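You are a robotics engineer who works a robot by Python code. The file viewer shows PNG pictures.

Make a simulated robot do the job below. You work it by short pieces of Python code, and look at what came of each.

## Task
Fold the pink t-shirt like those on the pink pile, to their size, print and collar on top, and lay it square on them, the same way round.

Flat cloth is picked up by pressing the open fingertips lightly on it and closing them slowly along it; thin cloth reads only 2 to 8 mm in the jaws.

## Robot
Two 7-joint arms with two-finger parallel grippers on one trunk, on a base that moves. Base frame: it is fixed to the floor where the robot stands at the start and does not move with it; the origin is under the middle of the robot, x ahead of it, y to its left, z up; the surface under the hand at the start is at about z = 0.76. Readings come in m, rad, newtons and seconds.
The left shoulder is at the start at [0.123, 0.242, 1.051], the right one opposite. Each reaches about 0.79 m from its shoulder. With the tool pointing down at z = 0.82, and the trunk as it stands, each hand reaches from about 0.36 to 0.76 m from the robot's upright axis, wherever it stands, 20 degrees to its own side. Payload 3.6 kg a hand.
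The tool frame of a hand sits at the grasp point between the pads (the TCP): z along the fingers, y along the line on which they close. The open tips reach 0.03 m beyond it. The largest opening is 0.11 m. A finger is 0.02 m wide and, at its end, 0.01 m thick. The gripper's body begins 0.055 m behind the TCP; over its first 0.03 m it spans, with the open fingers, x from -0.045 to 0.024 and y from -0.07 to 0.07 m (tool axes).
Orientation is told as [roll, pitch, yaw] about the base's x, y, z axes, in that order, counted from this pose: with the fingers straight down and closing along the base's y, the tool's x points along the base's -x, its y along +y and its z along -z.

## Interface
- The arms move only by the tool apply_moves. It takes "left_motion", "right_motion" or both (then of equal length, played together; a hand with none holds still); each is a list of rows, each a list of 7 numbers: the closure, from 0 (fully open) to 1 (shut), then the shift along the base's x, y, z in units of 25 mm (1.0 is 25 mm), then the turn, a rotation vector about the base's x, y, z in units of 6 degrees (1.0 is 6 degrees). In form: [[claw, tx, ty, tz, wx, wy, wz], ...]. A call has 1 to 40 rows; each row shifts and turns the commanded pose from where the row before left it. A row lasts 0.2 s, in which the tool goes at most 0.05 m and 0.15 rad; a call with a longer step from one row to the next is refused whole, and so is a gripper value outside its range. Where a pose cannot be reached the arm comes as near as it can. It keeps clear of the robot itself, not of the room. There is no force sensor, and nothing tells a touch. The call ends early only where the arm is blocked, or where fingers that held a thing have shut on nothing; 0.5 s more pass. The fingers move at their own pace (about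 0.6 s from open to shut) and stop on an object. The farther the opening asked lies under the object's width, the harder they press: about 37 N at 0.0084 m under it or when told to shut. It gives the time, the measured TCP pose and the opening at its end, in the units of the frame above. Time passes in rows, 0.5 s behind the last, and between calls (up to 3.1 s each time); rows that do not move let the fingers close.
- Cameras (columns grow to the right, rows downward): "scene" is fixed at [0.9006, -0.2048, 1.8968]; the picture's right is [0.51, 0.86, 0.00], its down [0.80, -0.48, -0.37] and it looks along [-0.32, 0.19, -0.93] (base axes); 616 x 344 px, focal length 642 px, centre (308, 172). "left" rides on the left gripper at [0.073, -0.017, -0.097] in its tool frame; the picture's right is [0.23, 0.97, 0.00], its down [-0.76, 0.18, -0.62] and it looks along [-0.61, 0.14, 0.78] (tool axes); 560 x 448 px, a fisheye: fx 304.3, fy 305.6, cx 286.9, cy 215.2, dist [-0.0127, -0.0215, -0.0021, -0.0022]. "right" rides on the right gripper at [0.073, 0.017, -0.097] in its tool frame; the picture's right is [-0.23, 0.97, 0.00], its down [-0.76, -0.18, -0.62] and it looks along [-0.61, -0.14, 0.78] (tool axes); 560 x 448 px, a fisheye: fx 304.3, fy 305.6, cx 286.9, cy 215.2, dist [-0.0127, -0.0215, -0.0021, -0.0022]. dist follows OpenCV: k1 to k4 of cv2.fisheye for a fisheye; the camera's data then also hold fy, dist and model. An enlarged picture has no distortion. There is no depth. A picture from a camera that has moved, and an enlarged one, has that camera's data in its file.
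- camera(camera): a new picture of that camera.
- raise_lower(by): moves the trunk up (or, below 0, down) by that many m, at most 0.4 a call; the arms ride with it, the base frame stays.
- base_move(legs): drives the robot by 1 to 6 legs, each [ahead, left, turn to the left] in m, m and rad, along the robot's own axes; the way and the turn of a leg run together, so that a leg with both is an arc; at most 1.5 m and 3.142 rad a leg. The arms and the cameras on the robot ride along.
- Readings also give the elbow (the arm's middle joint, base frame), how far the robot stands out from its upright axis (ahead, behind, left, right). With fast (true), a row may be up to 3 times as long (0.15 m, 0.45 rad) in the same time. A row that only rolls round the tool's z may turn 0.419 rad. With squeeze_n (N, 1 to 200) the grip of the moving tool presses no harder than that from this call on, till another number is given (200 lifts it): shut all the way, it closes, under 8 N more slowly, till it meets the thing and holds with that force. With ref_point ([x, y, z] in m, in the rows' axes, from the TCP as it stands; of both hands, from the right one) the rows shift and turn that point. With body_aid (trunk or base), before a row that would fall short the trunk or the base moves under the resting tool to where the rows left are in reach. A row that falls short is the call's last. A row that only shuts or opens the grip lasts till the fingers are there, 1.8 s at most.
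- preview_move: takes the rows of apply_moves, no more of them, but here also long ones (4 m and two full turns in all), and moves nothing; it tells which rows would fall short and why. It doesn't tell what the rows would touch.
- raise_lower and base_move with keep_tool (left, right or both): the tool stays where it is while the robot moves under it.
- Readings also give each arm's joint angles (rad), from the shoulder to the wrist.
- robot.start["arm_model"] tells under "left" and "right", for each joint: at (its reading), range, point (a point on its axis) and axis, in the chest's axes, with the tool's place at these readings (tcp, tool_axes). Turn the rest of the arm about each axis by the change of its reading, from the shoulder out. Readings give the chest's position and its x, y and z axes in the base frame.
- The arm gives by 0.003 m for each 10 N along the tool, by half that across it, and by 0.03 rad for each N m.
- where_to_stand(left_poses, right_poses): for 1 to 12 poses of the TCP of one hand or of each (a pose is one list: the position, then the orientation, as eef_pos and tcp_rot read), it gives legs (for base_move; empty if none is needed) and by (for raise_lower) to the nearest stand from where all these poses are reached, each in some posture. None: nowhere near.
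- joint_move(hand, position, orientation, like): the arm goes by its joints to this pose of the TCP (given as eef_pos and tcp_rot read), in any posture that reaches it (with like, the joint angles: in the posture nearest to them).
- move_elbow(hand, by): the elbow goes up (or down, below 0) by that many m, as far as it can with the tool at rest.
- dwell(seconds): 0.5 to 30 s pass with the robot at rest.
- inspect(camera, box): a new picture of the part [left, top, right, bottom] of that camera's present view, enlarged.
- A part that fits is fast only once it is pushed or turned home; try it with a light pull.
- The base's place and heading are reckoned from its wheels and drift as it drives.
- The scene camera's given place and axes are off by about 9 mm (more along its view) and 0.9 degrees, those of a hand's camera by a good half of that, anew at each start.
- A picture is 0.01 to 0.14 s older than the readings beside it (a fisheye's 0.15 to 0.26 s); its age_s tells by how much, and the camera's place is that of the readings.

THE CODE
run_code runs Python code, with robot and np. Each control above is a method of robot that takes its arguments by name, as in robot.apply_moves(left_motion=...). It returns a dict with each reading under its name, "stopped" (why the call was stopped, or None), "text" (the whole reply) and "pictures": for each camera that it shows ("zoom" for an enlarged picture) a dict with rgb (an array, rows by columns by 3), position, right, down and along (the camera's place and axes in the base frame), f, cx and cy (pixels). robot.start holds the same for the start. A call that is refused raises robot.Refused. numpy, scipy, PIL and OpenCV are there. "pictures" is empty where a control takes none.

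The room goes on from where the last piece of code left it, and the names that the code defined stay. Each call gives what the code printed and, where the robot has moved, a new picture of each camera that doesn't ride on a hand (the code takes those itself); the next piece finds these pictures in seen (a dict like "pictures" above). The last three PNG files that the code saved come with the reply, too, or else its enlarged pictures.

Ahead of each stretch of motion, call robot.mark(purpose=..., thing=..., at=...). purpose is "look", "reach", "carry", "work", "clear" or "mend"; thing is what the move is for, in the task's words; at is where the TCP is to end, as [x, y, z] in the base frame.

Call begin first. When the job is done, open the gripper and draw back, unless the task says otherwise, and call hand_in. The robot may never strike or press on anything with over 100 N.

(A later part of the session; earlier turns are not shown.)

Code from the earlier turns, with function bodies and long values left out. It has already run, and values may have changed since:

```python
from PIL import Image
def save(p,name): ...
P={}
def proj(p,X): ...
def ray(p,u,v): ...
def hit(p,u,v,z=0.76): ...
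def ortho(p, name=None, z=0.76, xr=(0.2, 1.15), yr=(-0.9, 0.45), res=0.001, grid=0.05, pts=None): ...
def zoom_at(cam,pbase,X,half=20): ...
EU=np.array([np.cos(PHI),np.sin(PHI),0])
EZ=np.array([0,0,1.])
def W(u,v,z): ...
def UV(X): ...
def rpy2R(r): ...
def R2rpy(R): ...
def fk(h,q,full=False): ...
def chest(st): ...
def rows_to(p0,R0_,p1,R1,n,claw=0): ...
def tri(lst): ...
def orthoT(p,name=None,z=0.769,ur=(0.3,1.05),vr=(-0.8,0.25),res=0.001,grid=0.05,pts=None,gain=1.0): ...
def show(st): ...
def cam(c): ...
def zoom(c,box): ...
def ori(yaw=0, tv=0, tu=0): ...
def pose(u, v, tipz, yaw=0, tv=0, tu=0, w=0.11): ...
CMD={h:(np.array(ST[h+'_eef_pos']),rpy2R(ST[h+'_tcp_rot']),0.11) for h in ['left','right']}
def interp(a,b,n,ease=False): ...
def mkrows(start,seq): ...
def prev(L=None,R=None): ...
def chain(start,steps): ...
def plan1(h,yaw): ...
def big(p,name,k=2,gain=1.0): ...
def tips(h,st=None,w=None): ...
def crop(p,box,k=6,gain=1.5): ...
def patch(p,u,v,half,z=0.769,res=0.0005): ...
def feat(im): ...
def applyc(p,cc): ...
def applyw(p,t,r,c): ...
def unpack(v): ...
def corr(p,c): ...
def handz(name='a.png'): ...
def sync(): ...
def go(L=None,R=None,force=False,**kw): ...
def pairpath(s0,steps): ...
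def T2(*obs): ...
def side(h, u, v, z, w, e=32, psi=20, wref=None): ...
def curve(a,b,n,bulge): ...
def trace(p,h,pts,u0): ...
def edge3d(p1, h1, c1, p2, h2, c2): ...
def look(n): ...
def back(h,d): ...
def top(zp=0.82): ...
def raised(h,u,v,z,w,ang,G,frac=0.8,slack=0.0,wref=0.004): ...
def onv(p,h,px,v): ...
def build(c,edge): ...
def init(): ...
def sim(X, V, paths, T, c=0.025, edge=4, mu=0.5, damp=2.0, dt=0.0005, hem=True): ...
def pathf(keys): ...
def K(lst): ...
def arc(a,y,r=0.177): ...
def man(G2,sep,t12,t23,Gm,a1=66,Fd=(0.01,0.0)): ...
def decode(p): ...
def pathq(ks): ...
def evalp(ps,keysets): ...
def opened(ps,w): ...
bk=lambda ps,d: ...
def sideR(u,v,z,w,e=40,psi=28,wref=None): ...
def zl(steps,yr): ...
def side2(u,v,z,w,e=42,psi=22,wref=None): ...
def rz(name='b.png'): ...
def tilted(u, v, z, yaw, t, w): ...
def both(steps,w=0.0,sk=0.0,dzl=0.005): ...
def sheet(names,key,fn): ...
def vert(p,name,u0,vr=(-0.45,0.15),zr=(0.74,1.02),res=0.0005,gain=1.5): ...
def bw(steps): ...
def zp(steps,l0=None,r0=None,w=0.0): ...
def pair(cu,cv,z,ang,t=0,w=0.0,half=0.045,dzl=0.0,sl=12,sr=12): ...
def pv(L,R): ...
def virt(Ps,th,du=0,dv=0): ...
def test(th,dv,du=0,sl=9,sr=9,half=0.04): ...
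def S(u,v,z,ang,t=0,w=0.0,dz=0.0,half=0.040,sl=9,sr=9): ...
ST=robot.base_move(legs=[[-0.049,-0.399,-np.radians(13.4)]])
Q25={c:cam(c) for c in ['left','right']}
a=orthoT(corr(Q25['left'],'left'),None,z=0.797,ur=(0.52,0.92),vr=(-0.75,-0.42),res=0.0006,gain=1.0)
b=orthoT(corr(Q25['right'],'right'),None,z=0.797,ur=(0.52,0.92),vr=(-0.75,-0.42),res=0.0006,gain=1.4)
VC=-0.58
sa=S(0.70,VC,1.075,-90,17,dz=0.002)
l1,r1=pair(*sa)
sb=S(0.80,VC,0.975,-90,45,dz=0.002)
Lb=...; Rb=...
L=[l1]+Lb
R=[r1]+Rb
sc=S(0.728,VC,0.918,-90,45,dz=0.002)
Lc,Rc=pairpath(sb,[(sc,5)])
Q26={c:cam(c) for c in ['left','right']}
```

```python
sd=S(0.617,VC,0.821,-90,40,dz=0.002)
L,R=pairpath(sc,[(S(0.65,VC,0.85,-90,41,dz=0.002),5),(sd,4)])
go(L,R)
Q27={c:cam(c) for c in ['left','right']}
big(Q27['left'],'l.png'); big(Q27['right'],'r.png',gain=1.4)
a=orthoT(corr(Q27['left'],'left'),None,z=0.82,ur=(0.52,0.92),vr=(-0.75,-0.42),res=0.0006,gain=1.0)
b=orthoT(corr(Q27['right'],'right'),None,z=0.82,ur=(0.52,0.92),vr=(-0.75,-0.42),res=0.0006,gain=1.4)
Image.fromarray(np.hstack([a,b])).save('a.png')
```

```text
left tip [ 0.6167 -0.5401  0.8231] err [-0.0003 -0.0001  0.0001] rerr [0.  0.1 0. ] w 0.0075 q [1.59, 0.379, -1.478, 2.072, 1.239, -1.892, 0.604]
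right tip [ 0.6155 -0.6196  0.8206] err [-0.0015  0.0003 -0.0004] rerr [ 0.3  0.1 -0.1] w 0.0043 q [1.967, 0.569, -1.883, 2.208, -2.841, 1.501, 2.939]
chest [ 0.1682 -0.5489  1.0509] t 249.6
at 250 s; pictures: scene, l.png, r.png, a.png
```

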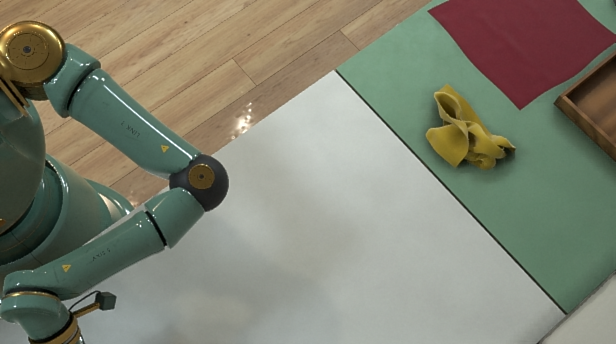

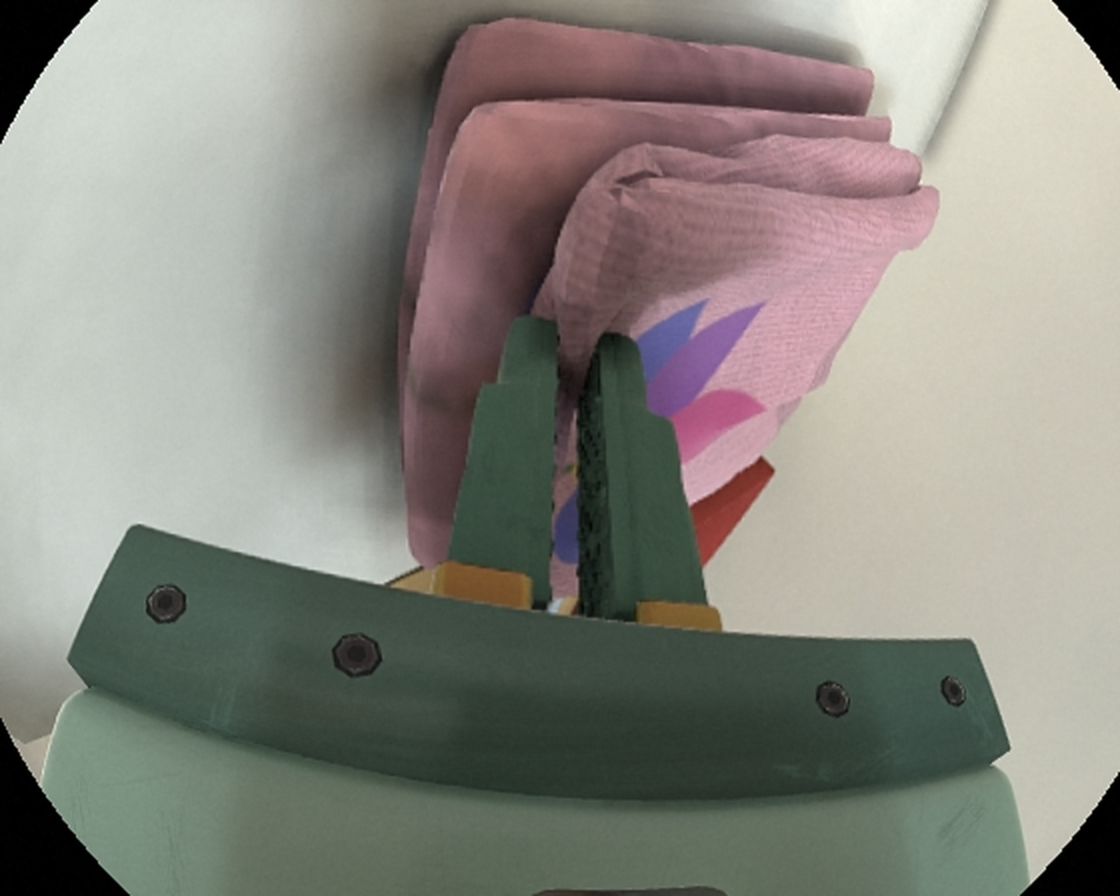

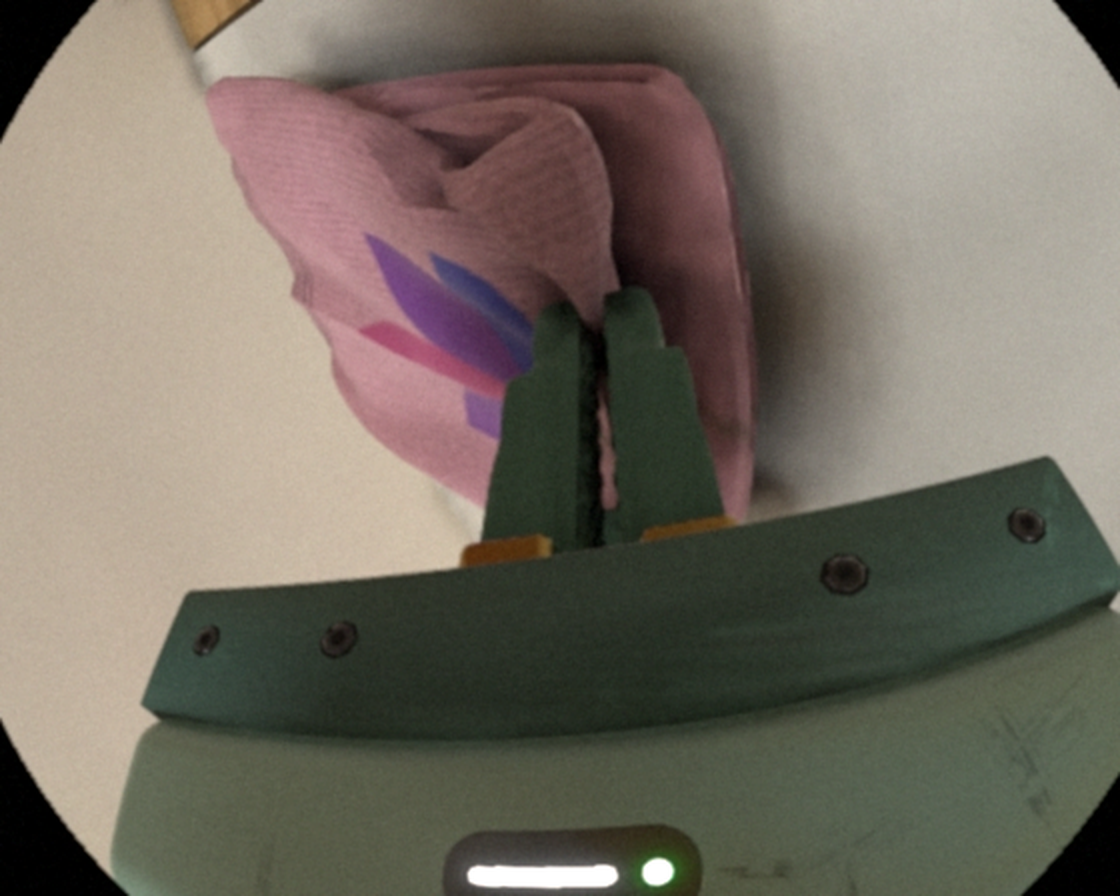

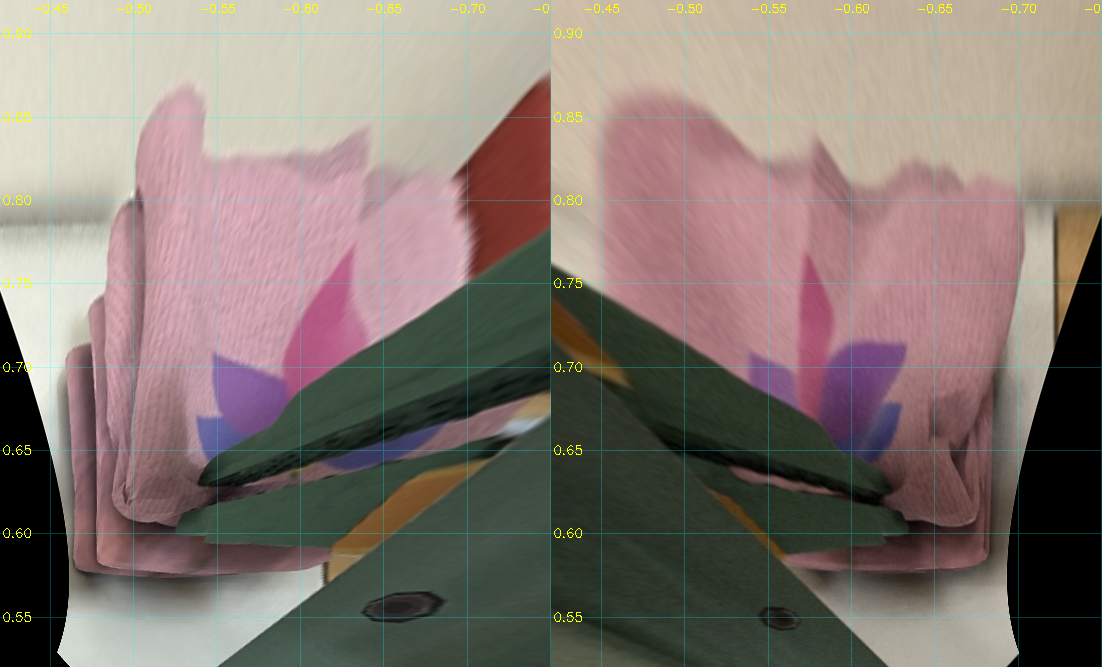

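```python
L,R=pairpath(sd,[(S(0.617,VC,0.821,-90,40,0.022,dz=0.002),2),(S(0.595,VC,0.848,-90,40,0.03,dz=0.002),3)])
la=pose(0.66,-0.45,0.96,-90,15,w=0.05);ra=pose(0.66,-0.71,0.96,-270,15,w=0.05)
L+=curve(L[-1],la,7,-0.025*EU+0.015*EZ);R+=curve(R[-1],ra,7,-0.025*EU+0.015*EZ)
robot.mark(purpose='clear',thing='pink t-shirt',at=[float(x) for x in L[-1][0]])
go(L,R)
Q28={c:cam(c) for c in ['left','right']}
big(Q28['left'],'l.png'); big(Q28['right'],'r.png',gain=1.4)
def two(Q,z=0.82,name='a.png'):
    a=orthoT(corr(Q['left'],'left'),None,z=z,ur=(0.52,0.92),vr=(-0.75,-0.42),res=0.0006,gain=1.0)
    b=orthoT(corr(Q['right'],'right'),None,z=z,ur=(0.52,0.92),vr=(-0.75,-0.42),res=0.0006,gain=1.4)
    Image.fromarray(np.hstack([a,b])).save(name)
two(Q28)
```

```text
left tip [ 0.6596 -0.4506  0.9599] err [-0.0003 -0.0006 -0.0001] rerr [ 0.1  0.2 -0.2] w 0.051 q [2.007, 0.424, -1.337, 1.607, 2.231, -2.187, 0.347]
right tip [ 0.6591 -0.7102  0.9602] err [-0.0009 -0.0002  0.0002] rerr [ 0.  -0.1 -0. ] w 0.0485 q [2.328, 0.62, -1.772, 1.703, -1.976, 1.763, 2.093]
chest [ 0.1695 -0.5489  1.0482] t 258.5
at 259 s; pictures: scene, l.png, r.png, a.png
```

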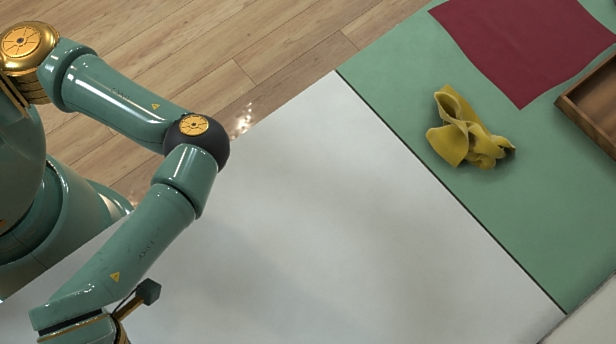

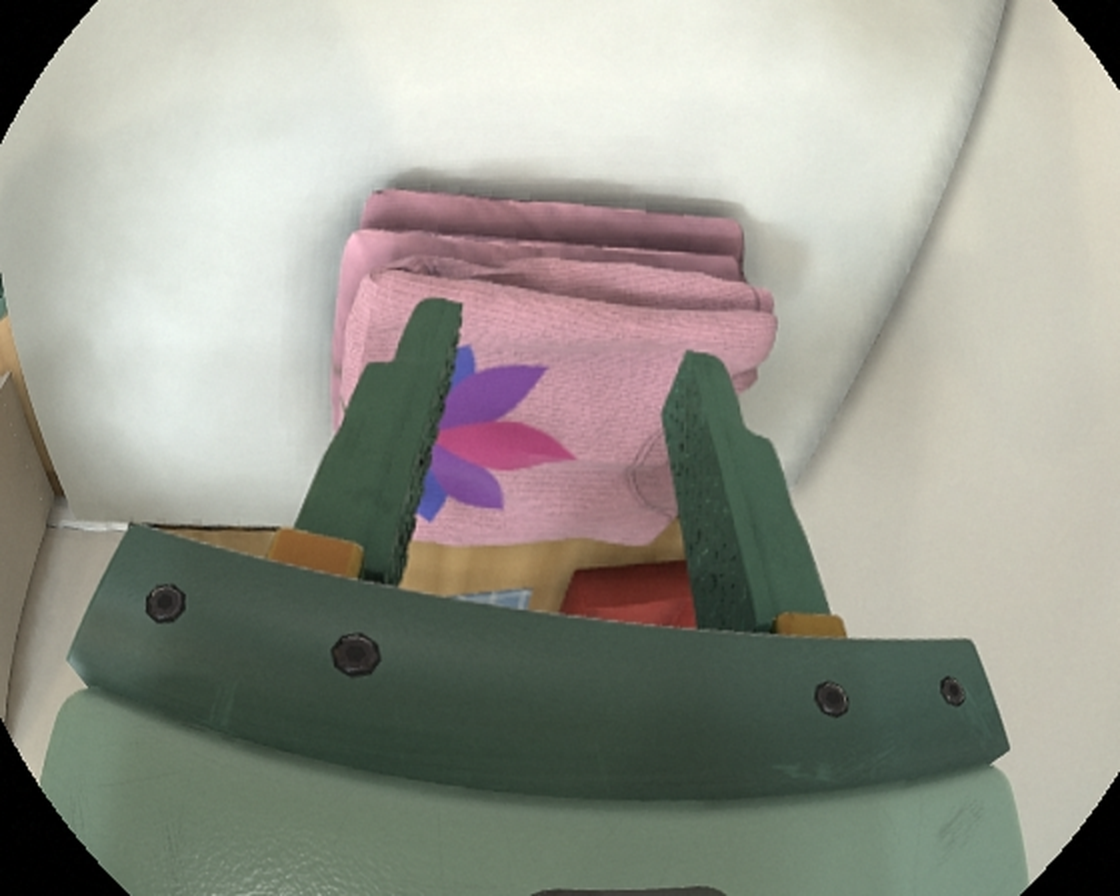

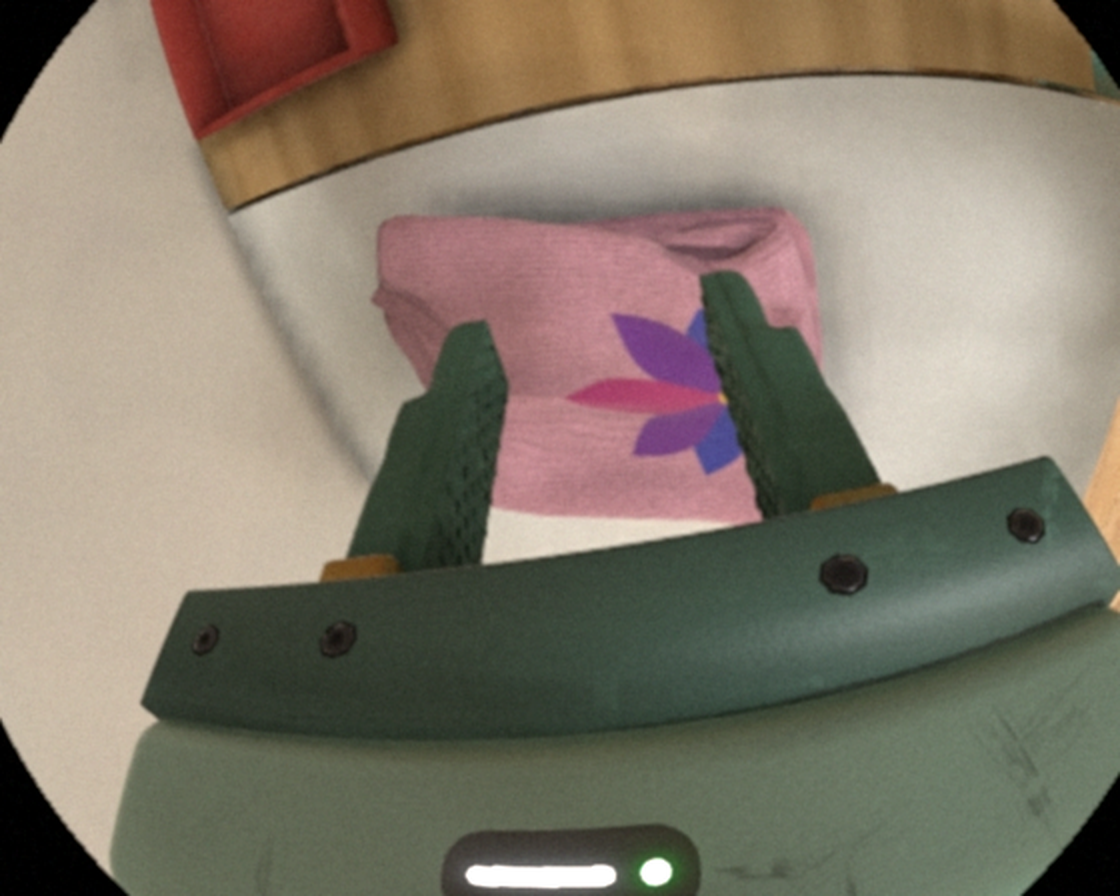

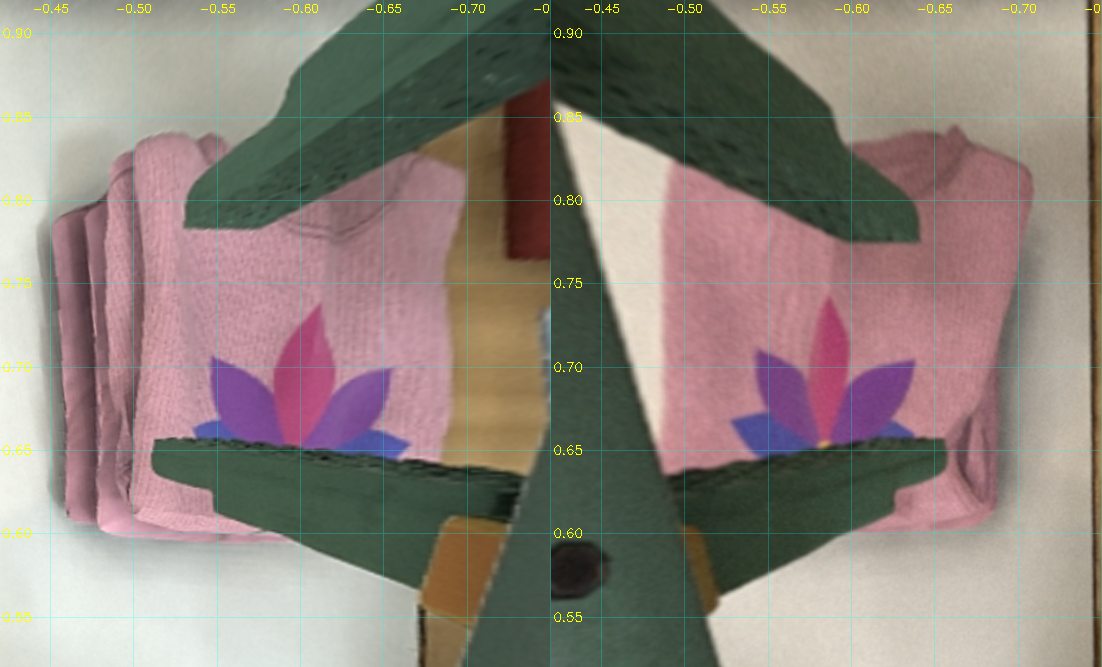

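```python
la=pose(0.675,-0.455,0.985,-90,15,w=0.11);ra=pose(0.675,-0.715,0.985,-270,15,w=0.11)
L=interp(CMD['left'],la,3);R=interp(CMD['right'],ra,3)
robot.mark(purpose='clear',thing='pink t-shirt',at=[float(x) for x in la[0]])
go(L,R)
Q29={c:cam(c) for c in ['left','right']}
ZL=zoom('left',[150,70,400,320]);ZR=zoom('right',[170,70,420,320])
big(ZL,'l.png',gain=1.0); big(ZR,'r.png',gain=1.4)
two({'left':ZL,'right':ZR},0.825)
```

```text
left tip [ 0.6733 -0.456   0.9853] err [-0.0015 -0.0011  0.0003] rerr [ 0.1  0.3 -0.1] w 0.11 q [2.059, 0.372, -1.333, 1.485, 2.274, -2.218, 0.307]
right tip [ 0.6747 -0.715   0.985 ] err [-0.0002  0.      0.    ] rerr [-0.   0.1 -0. ] w 0.11 q [2.363, 0.588, -1.775, 1.592, -1.948, 1.805, 1.99]
chest [ 0.1694 -0.5489  1.0482] t 259.5
at 260 s; pictures: scene, l.png, r.png, a.png
```

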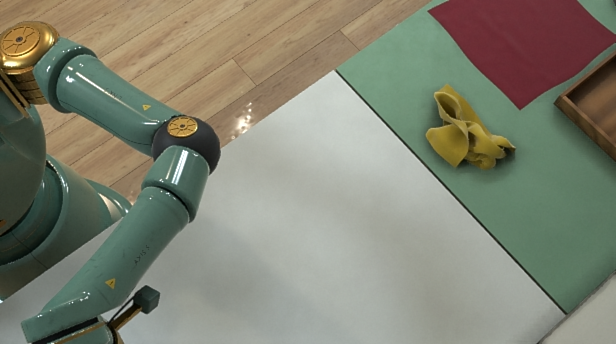

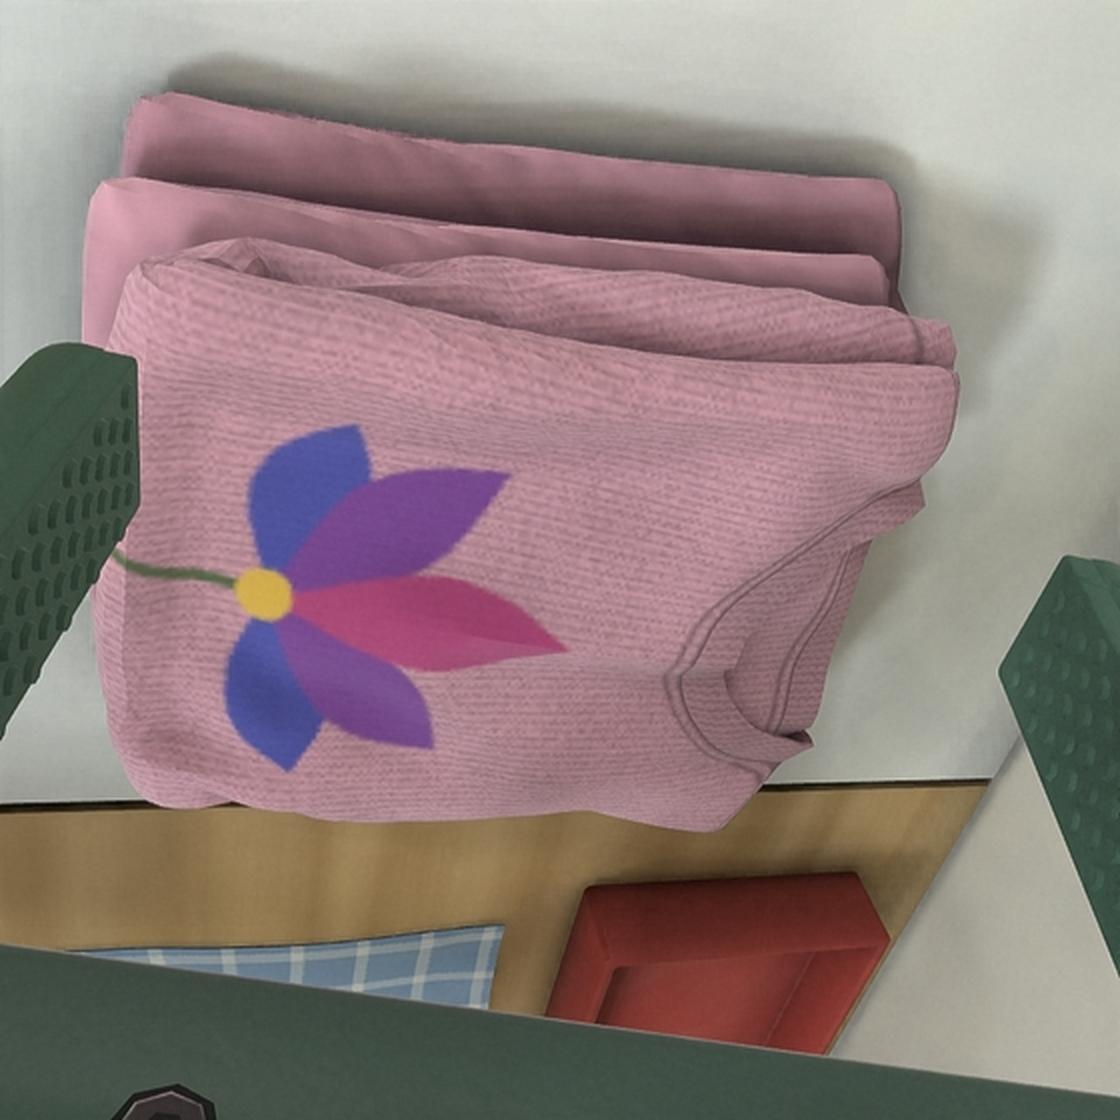

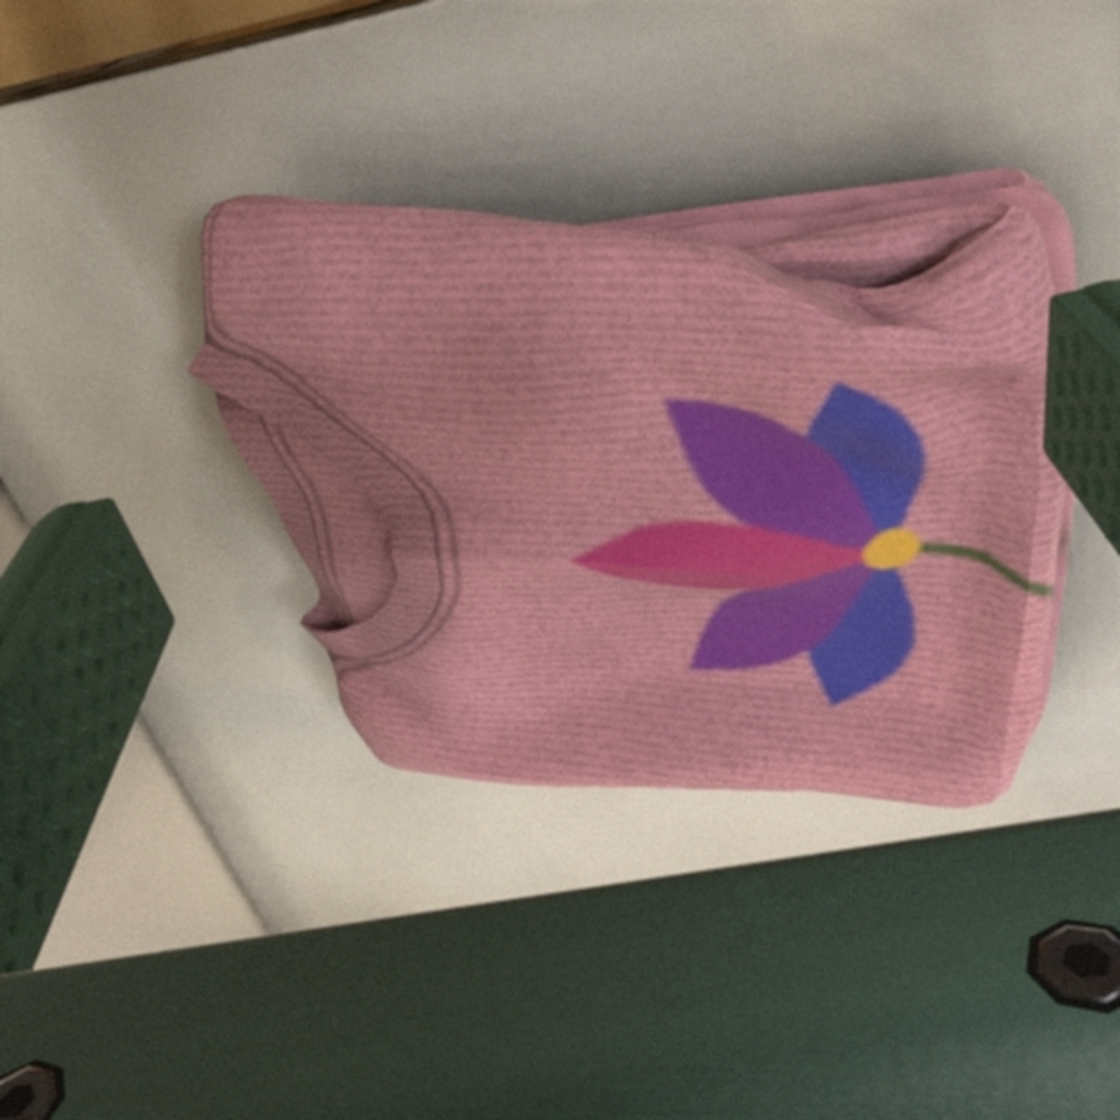

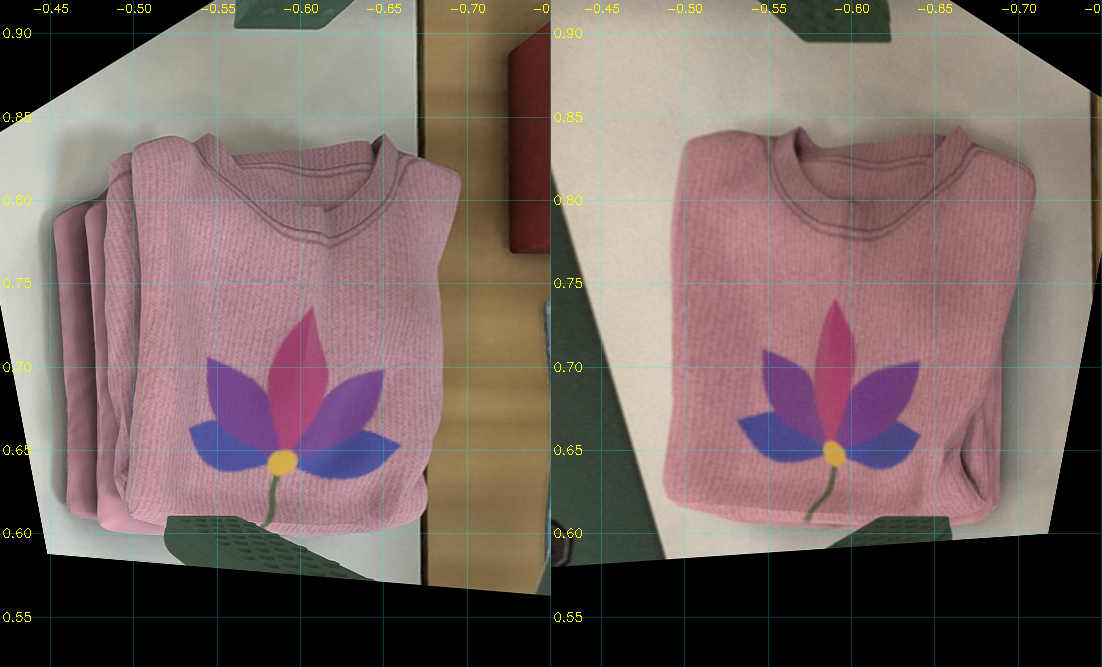

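```python
P_={'yellow':((264,594),(891,549)),'red tip':((570,651),(571,561)),'L purple':((511,473),(690,668)),'R purple':((433,749),(666,400)),'L blue':((358,425),(833,706)),'R blue':((290,772),(838,382)),
'L collar pt':((924,510),(302,622)),'R collar pt':((814,745),(189,372)),'collar bottom':((668,682),(456,560)),'R shoulder':((716,831),(215,205)),'L shoulder':((955,378),(380,762)),'L near':((135,268),(995,800)),'R near':((165,808),(1010,207))}
for n_,(a_,b_) in P_.items(): print(n_,T2((ZL,'left',*a_),(ZR,'right',*b_)))
def H(p,h,x,y,z): return UV(hit(corr(p,h),x/2,y/2,z))
print('top pile: near-left',H(ZL,'left',103,182,0.79),'far-left',H(ZL,'left',875,257,0.79),'near-right',H(ZR,'right',1020,170,0.79), 'right mid',H(ZR,'right',600,223,0.79))
print('low pile: near-left',H(ZL,'left',165,95,0.768),'far-left',H(ZL,'left',888,182,0.768))
print('my hem left', H(ZL,'left',948,325,0.81),H(ZL,'left',470,257,0.81),H(ZL,'left',245,238,0.81))
```

```text
yellow (array([ 0.6453, -0.5894,  0.825 ]), array([0.0026, 0.0026]))
red tip (array([ 0.7342, -0.5986,  0.8368]), array([0.0019, 0.0019]))
L purple (array([ 0.7089, -0.5458,  0.8232]), array([0.002, 0.002]))
R purple (array([ 0.6992, -0.6445,  0.8321]), array([0.0021, 0.0021]))
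L blue (array([ 0.6654, -0.5326,  0.8268]), array([0.0019, 0.0019]))
R blue (array([ 0.655 , -0.6479,  0.8379]), array([0.0024, 0.0024]))
L collar pt (array([ 0.8551, -0.5568,  0.8085]), array([0.0006, 0.0006]))
R collar pt (array([ 0.8498, -0.6604,  0.8157]), array([0.0014, 0.0014]))
collar bottom (array([ 0.7666, -0.6053,  0.8432]), array([0.002, 0.002]))
R shoulder (array([ 0.8208, -0.7068,  0.8159]), array([0.0005, 0.0005]))
L shoulder (array([ 0.834 , -0.5023,  0.8247]), array([0.0018, 0.0018]))
L near (array([ 0.6159, -0.4961,  0.8307]), array([0.0045, 0.0045]))
R near (array([ 0.6176, -0.6789,  0.8225]), array([0.0014, 0.0014]))
top pile: near-left [ 0.6023 -0.4928  0.79  ] far-left [ 0.8129 -0.4823  0.79  ] near-right [ 0.6155 -0.6758  0.79  ] right mid [ 0.7219 -0.678   0.79  ]
low pile: near-left [ 0.6156 -0.4768  0.768 ] far-left [ 0.8212 -0.4666  0.768 ]
my hem left [ 0.8326 -0.4921  0.81  ] [ 0.689  -0.4913  0.81  ] [ 0.6347 -0.4941  0.81  ]
at 260 s; pictures: none, as the robot has not moved
```

```python
Q30={c:cam(c) for c in ['left','right','scene']}
for h in ['left','right']: print(h,np.abs(Q30[h]['rgb'].astype(float)-Q29[h]['rgb']).mean())
Image.fromarray(np.hstack([Q30['left']['rgb'],np.clip(Q30['right']['rgb']*1.3,0,255).astype(np.uint8)])).save('a.png')
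Image.fromarray(np.hstack([P['scene']['rgb'],Q30['scene']['rgb']])).save('b.png')
show(ST)
```

```text
left 5.51492612670068
right 10.985144292091837
left uvz [ 0.6657 -0.4561  1.0143] rot [ 14.7   0.1 -82.5] w 0.11 q [2.059, 0.372, -1.333, 1.485, 2.274, -2.218, 0.307]
right uvz [ 0.667 -0.715  1.014] rot [-14.9   0.   97.6] w 0.11 q [2.363, 0.588, -1.775, 1.592, -1.948, 1.805, 1.99]
base uv [ 0.0666 -0.5518] 8.021409131831525 chest [0.2405, -0.5217, 1.0482] stopped None t 259.5
at 260 s; pictures: a.png, b.png
```

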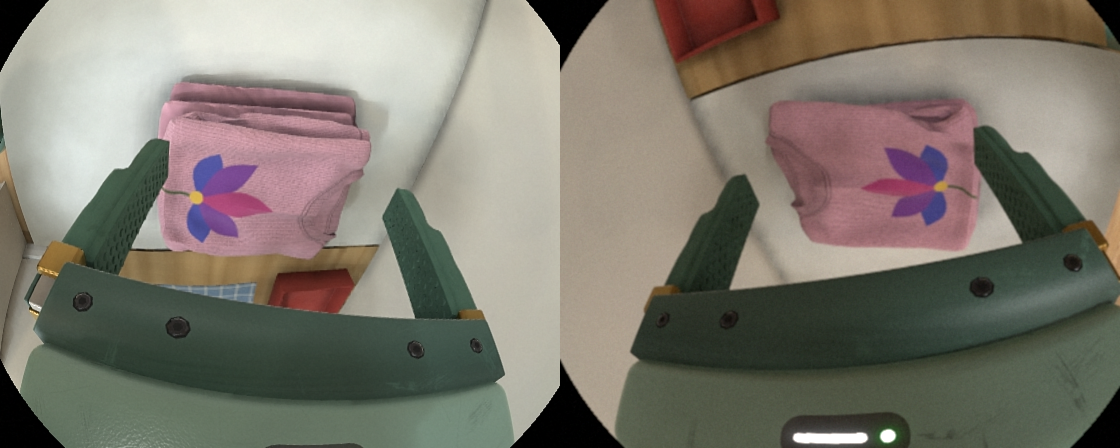

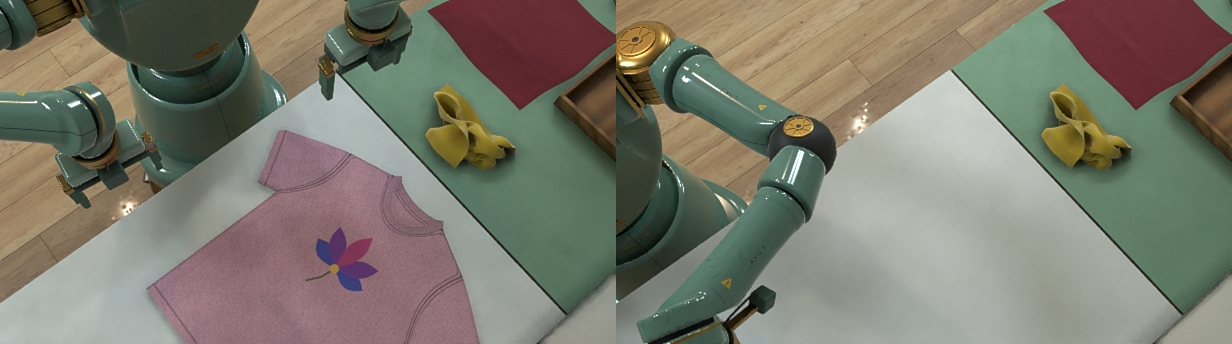

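Request:
hand_in()

```text
Handed in.
```

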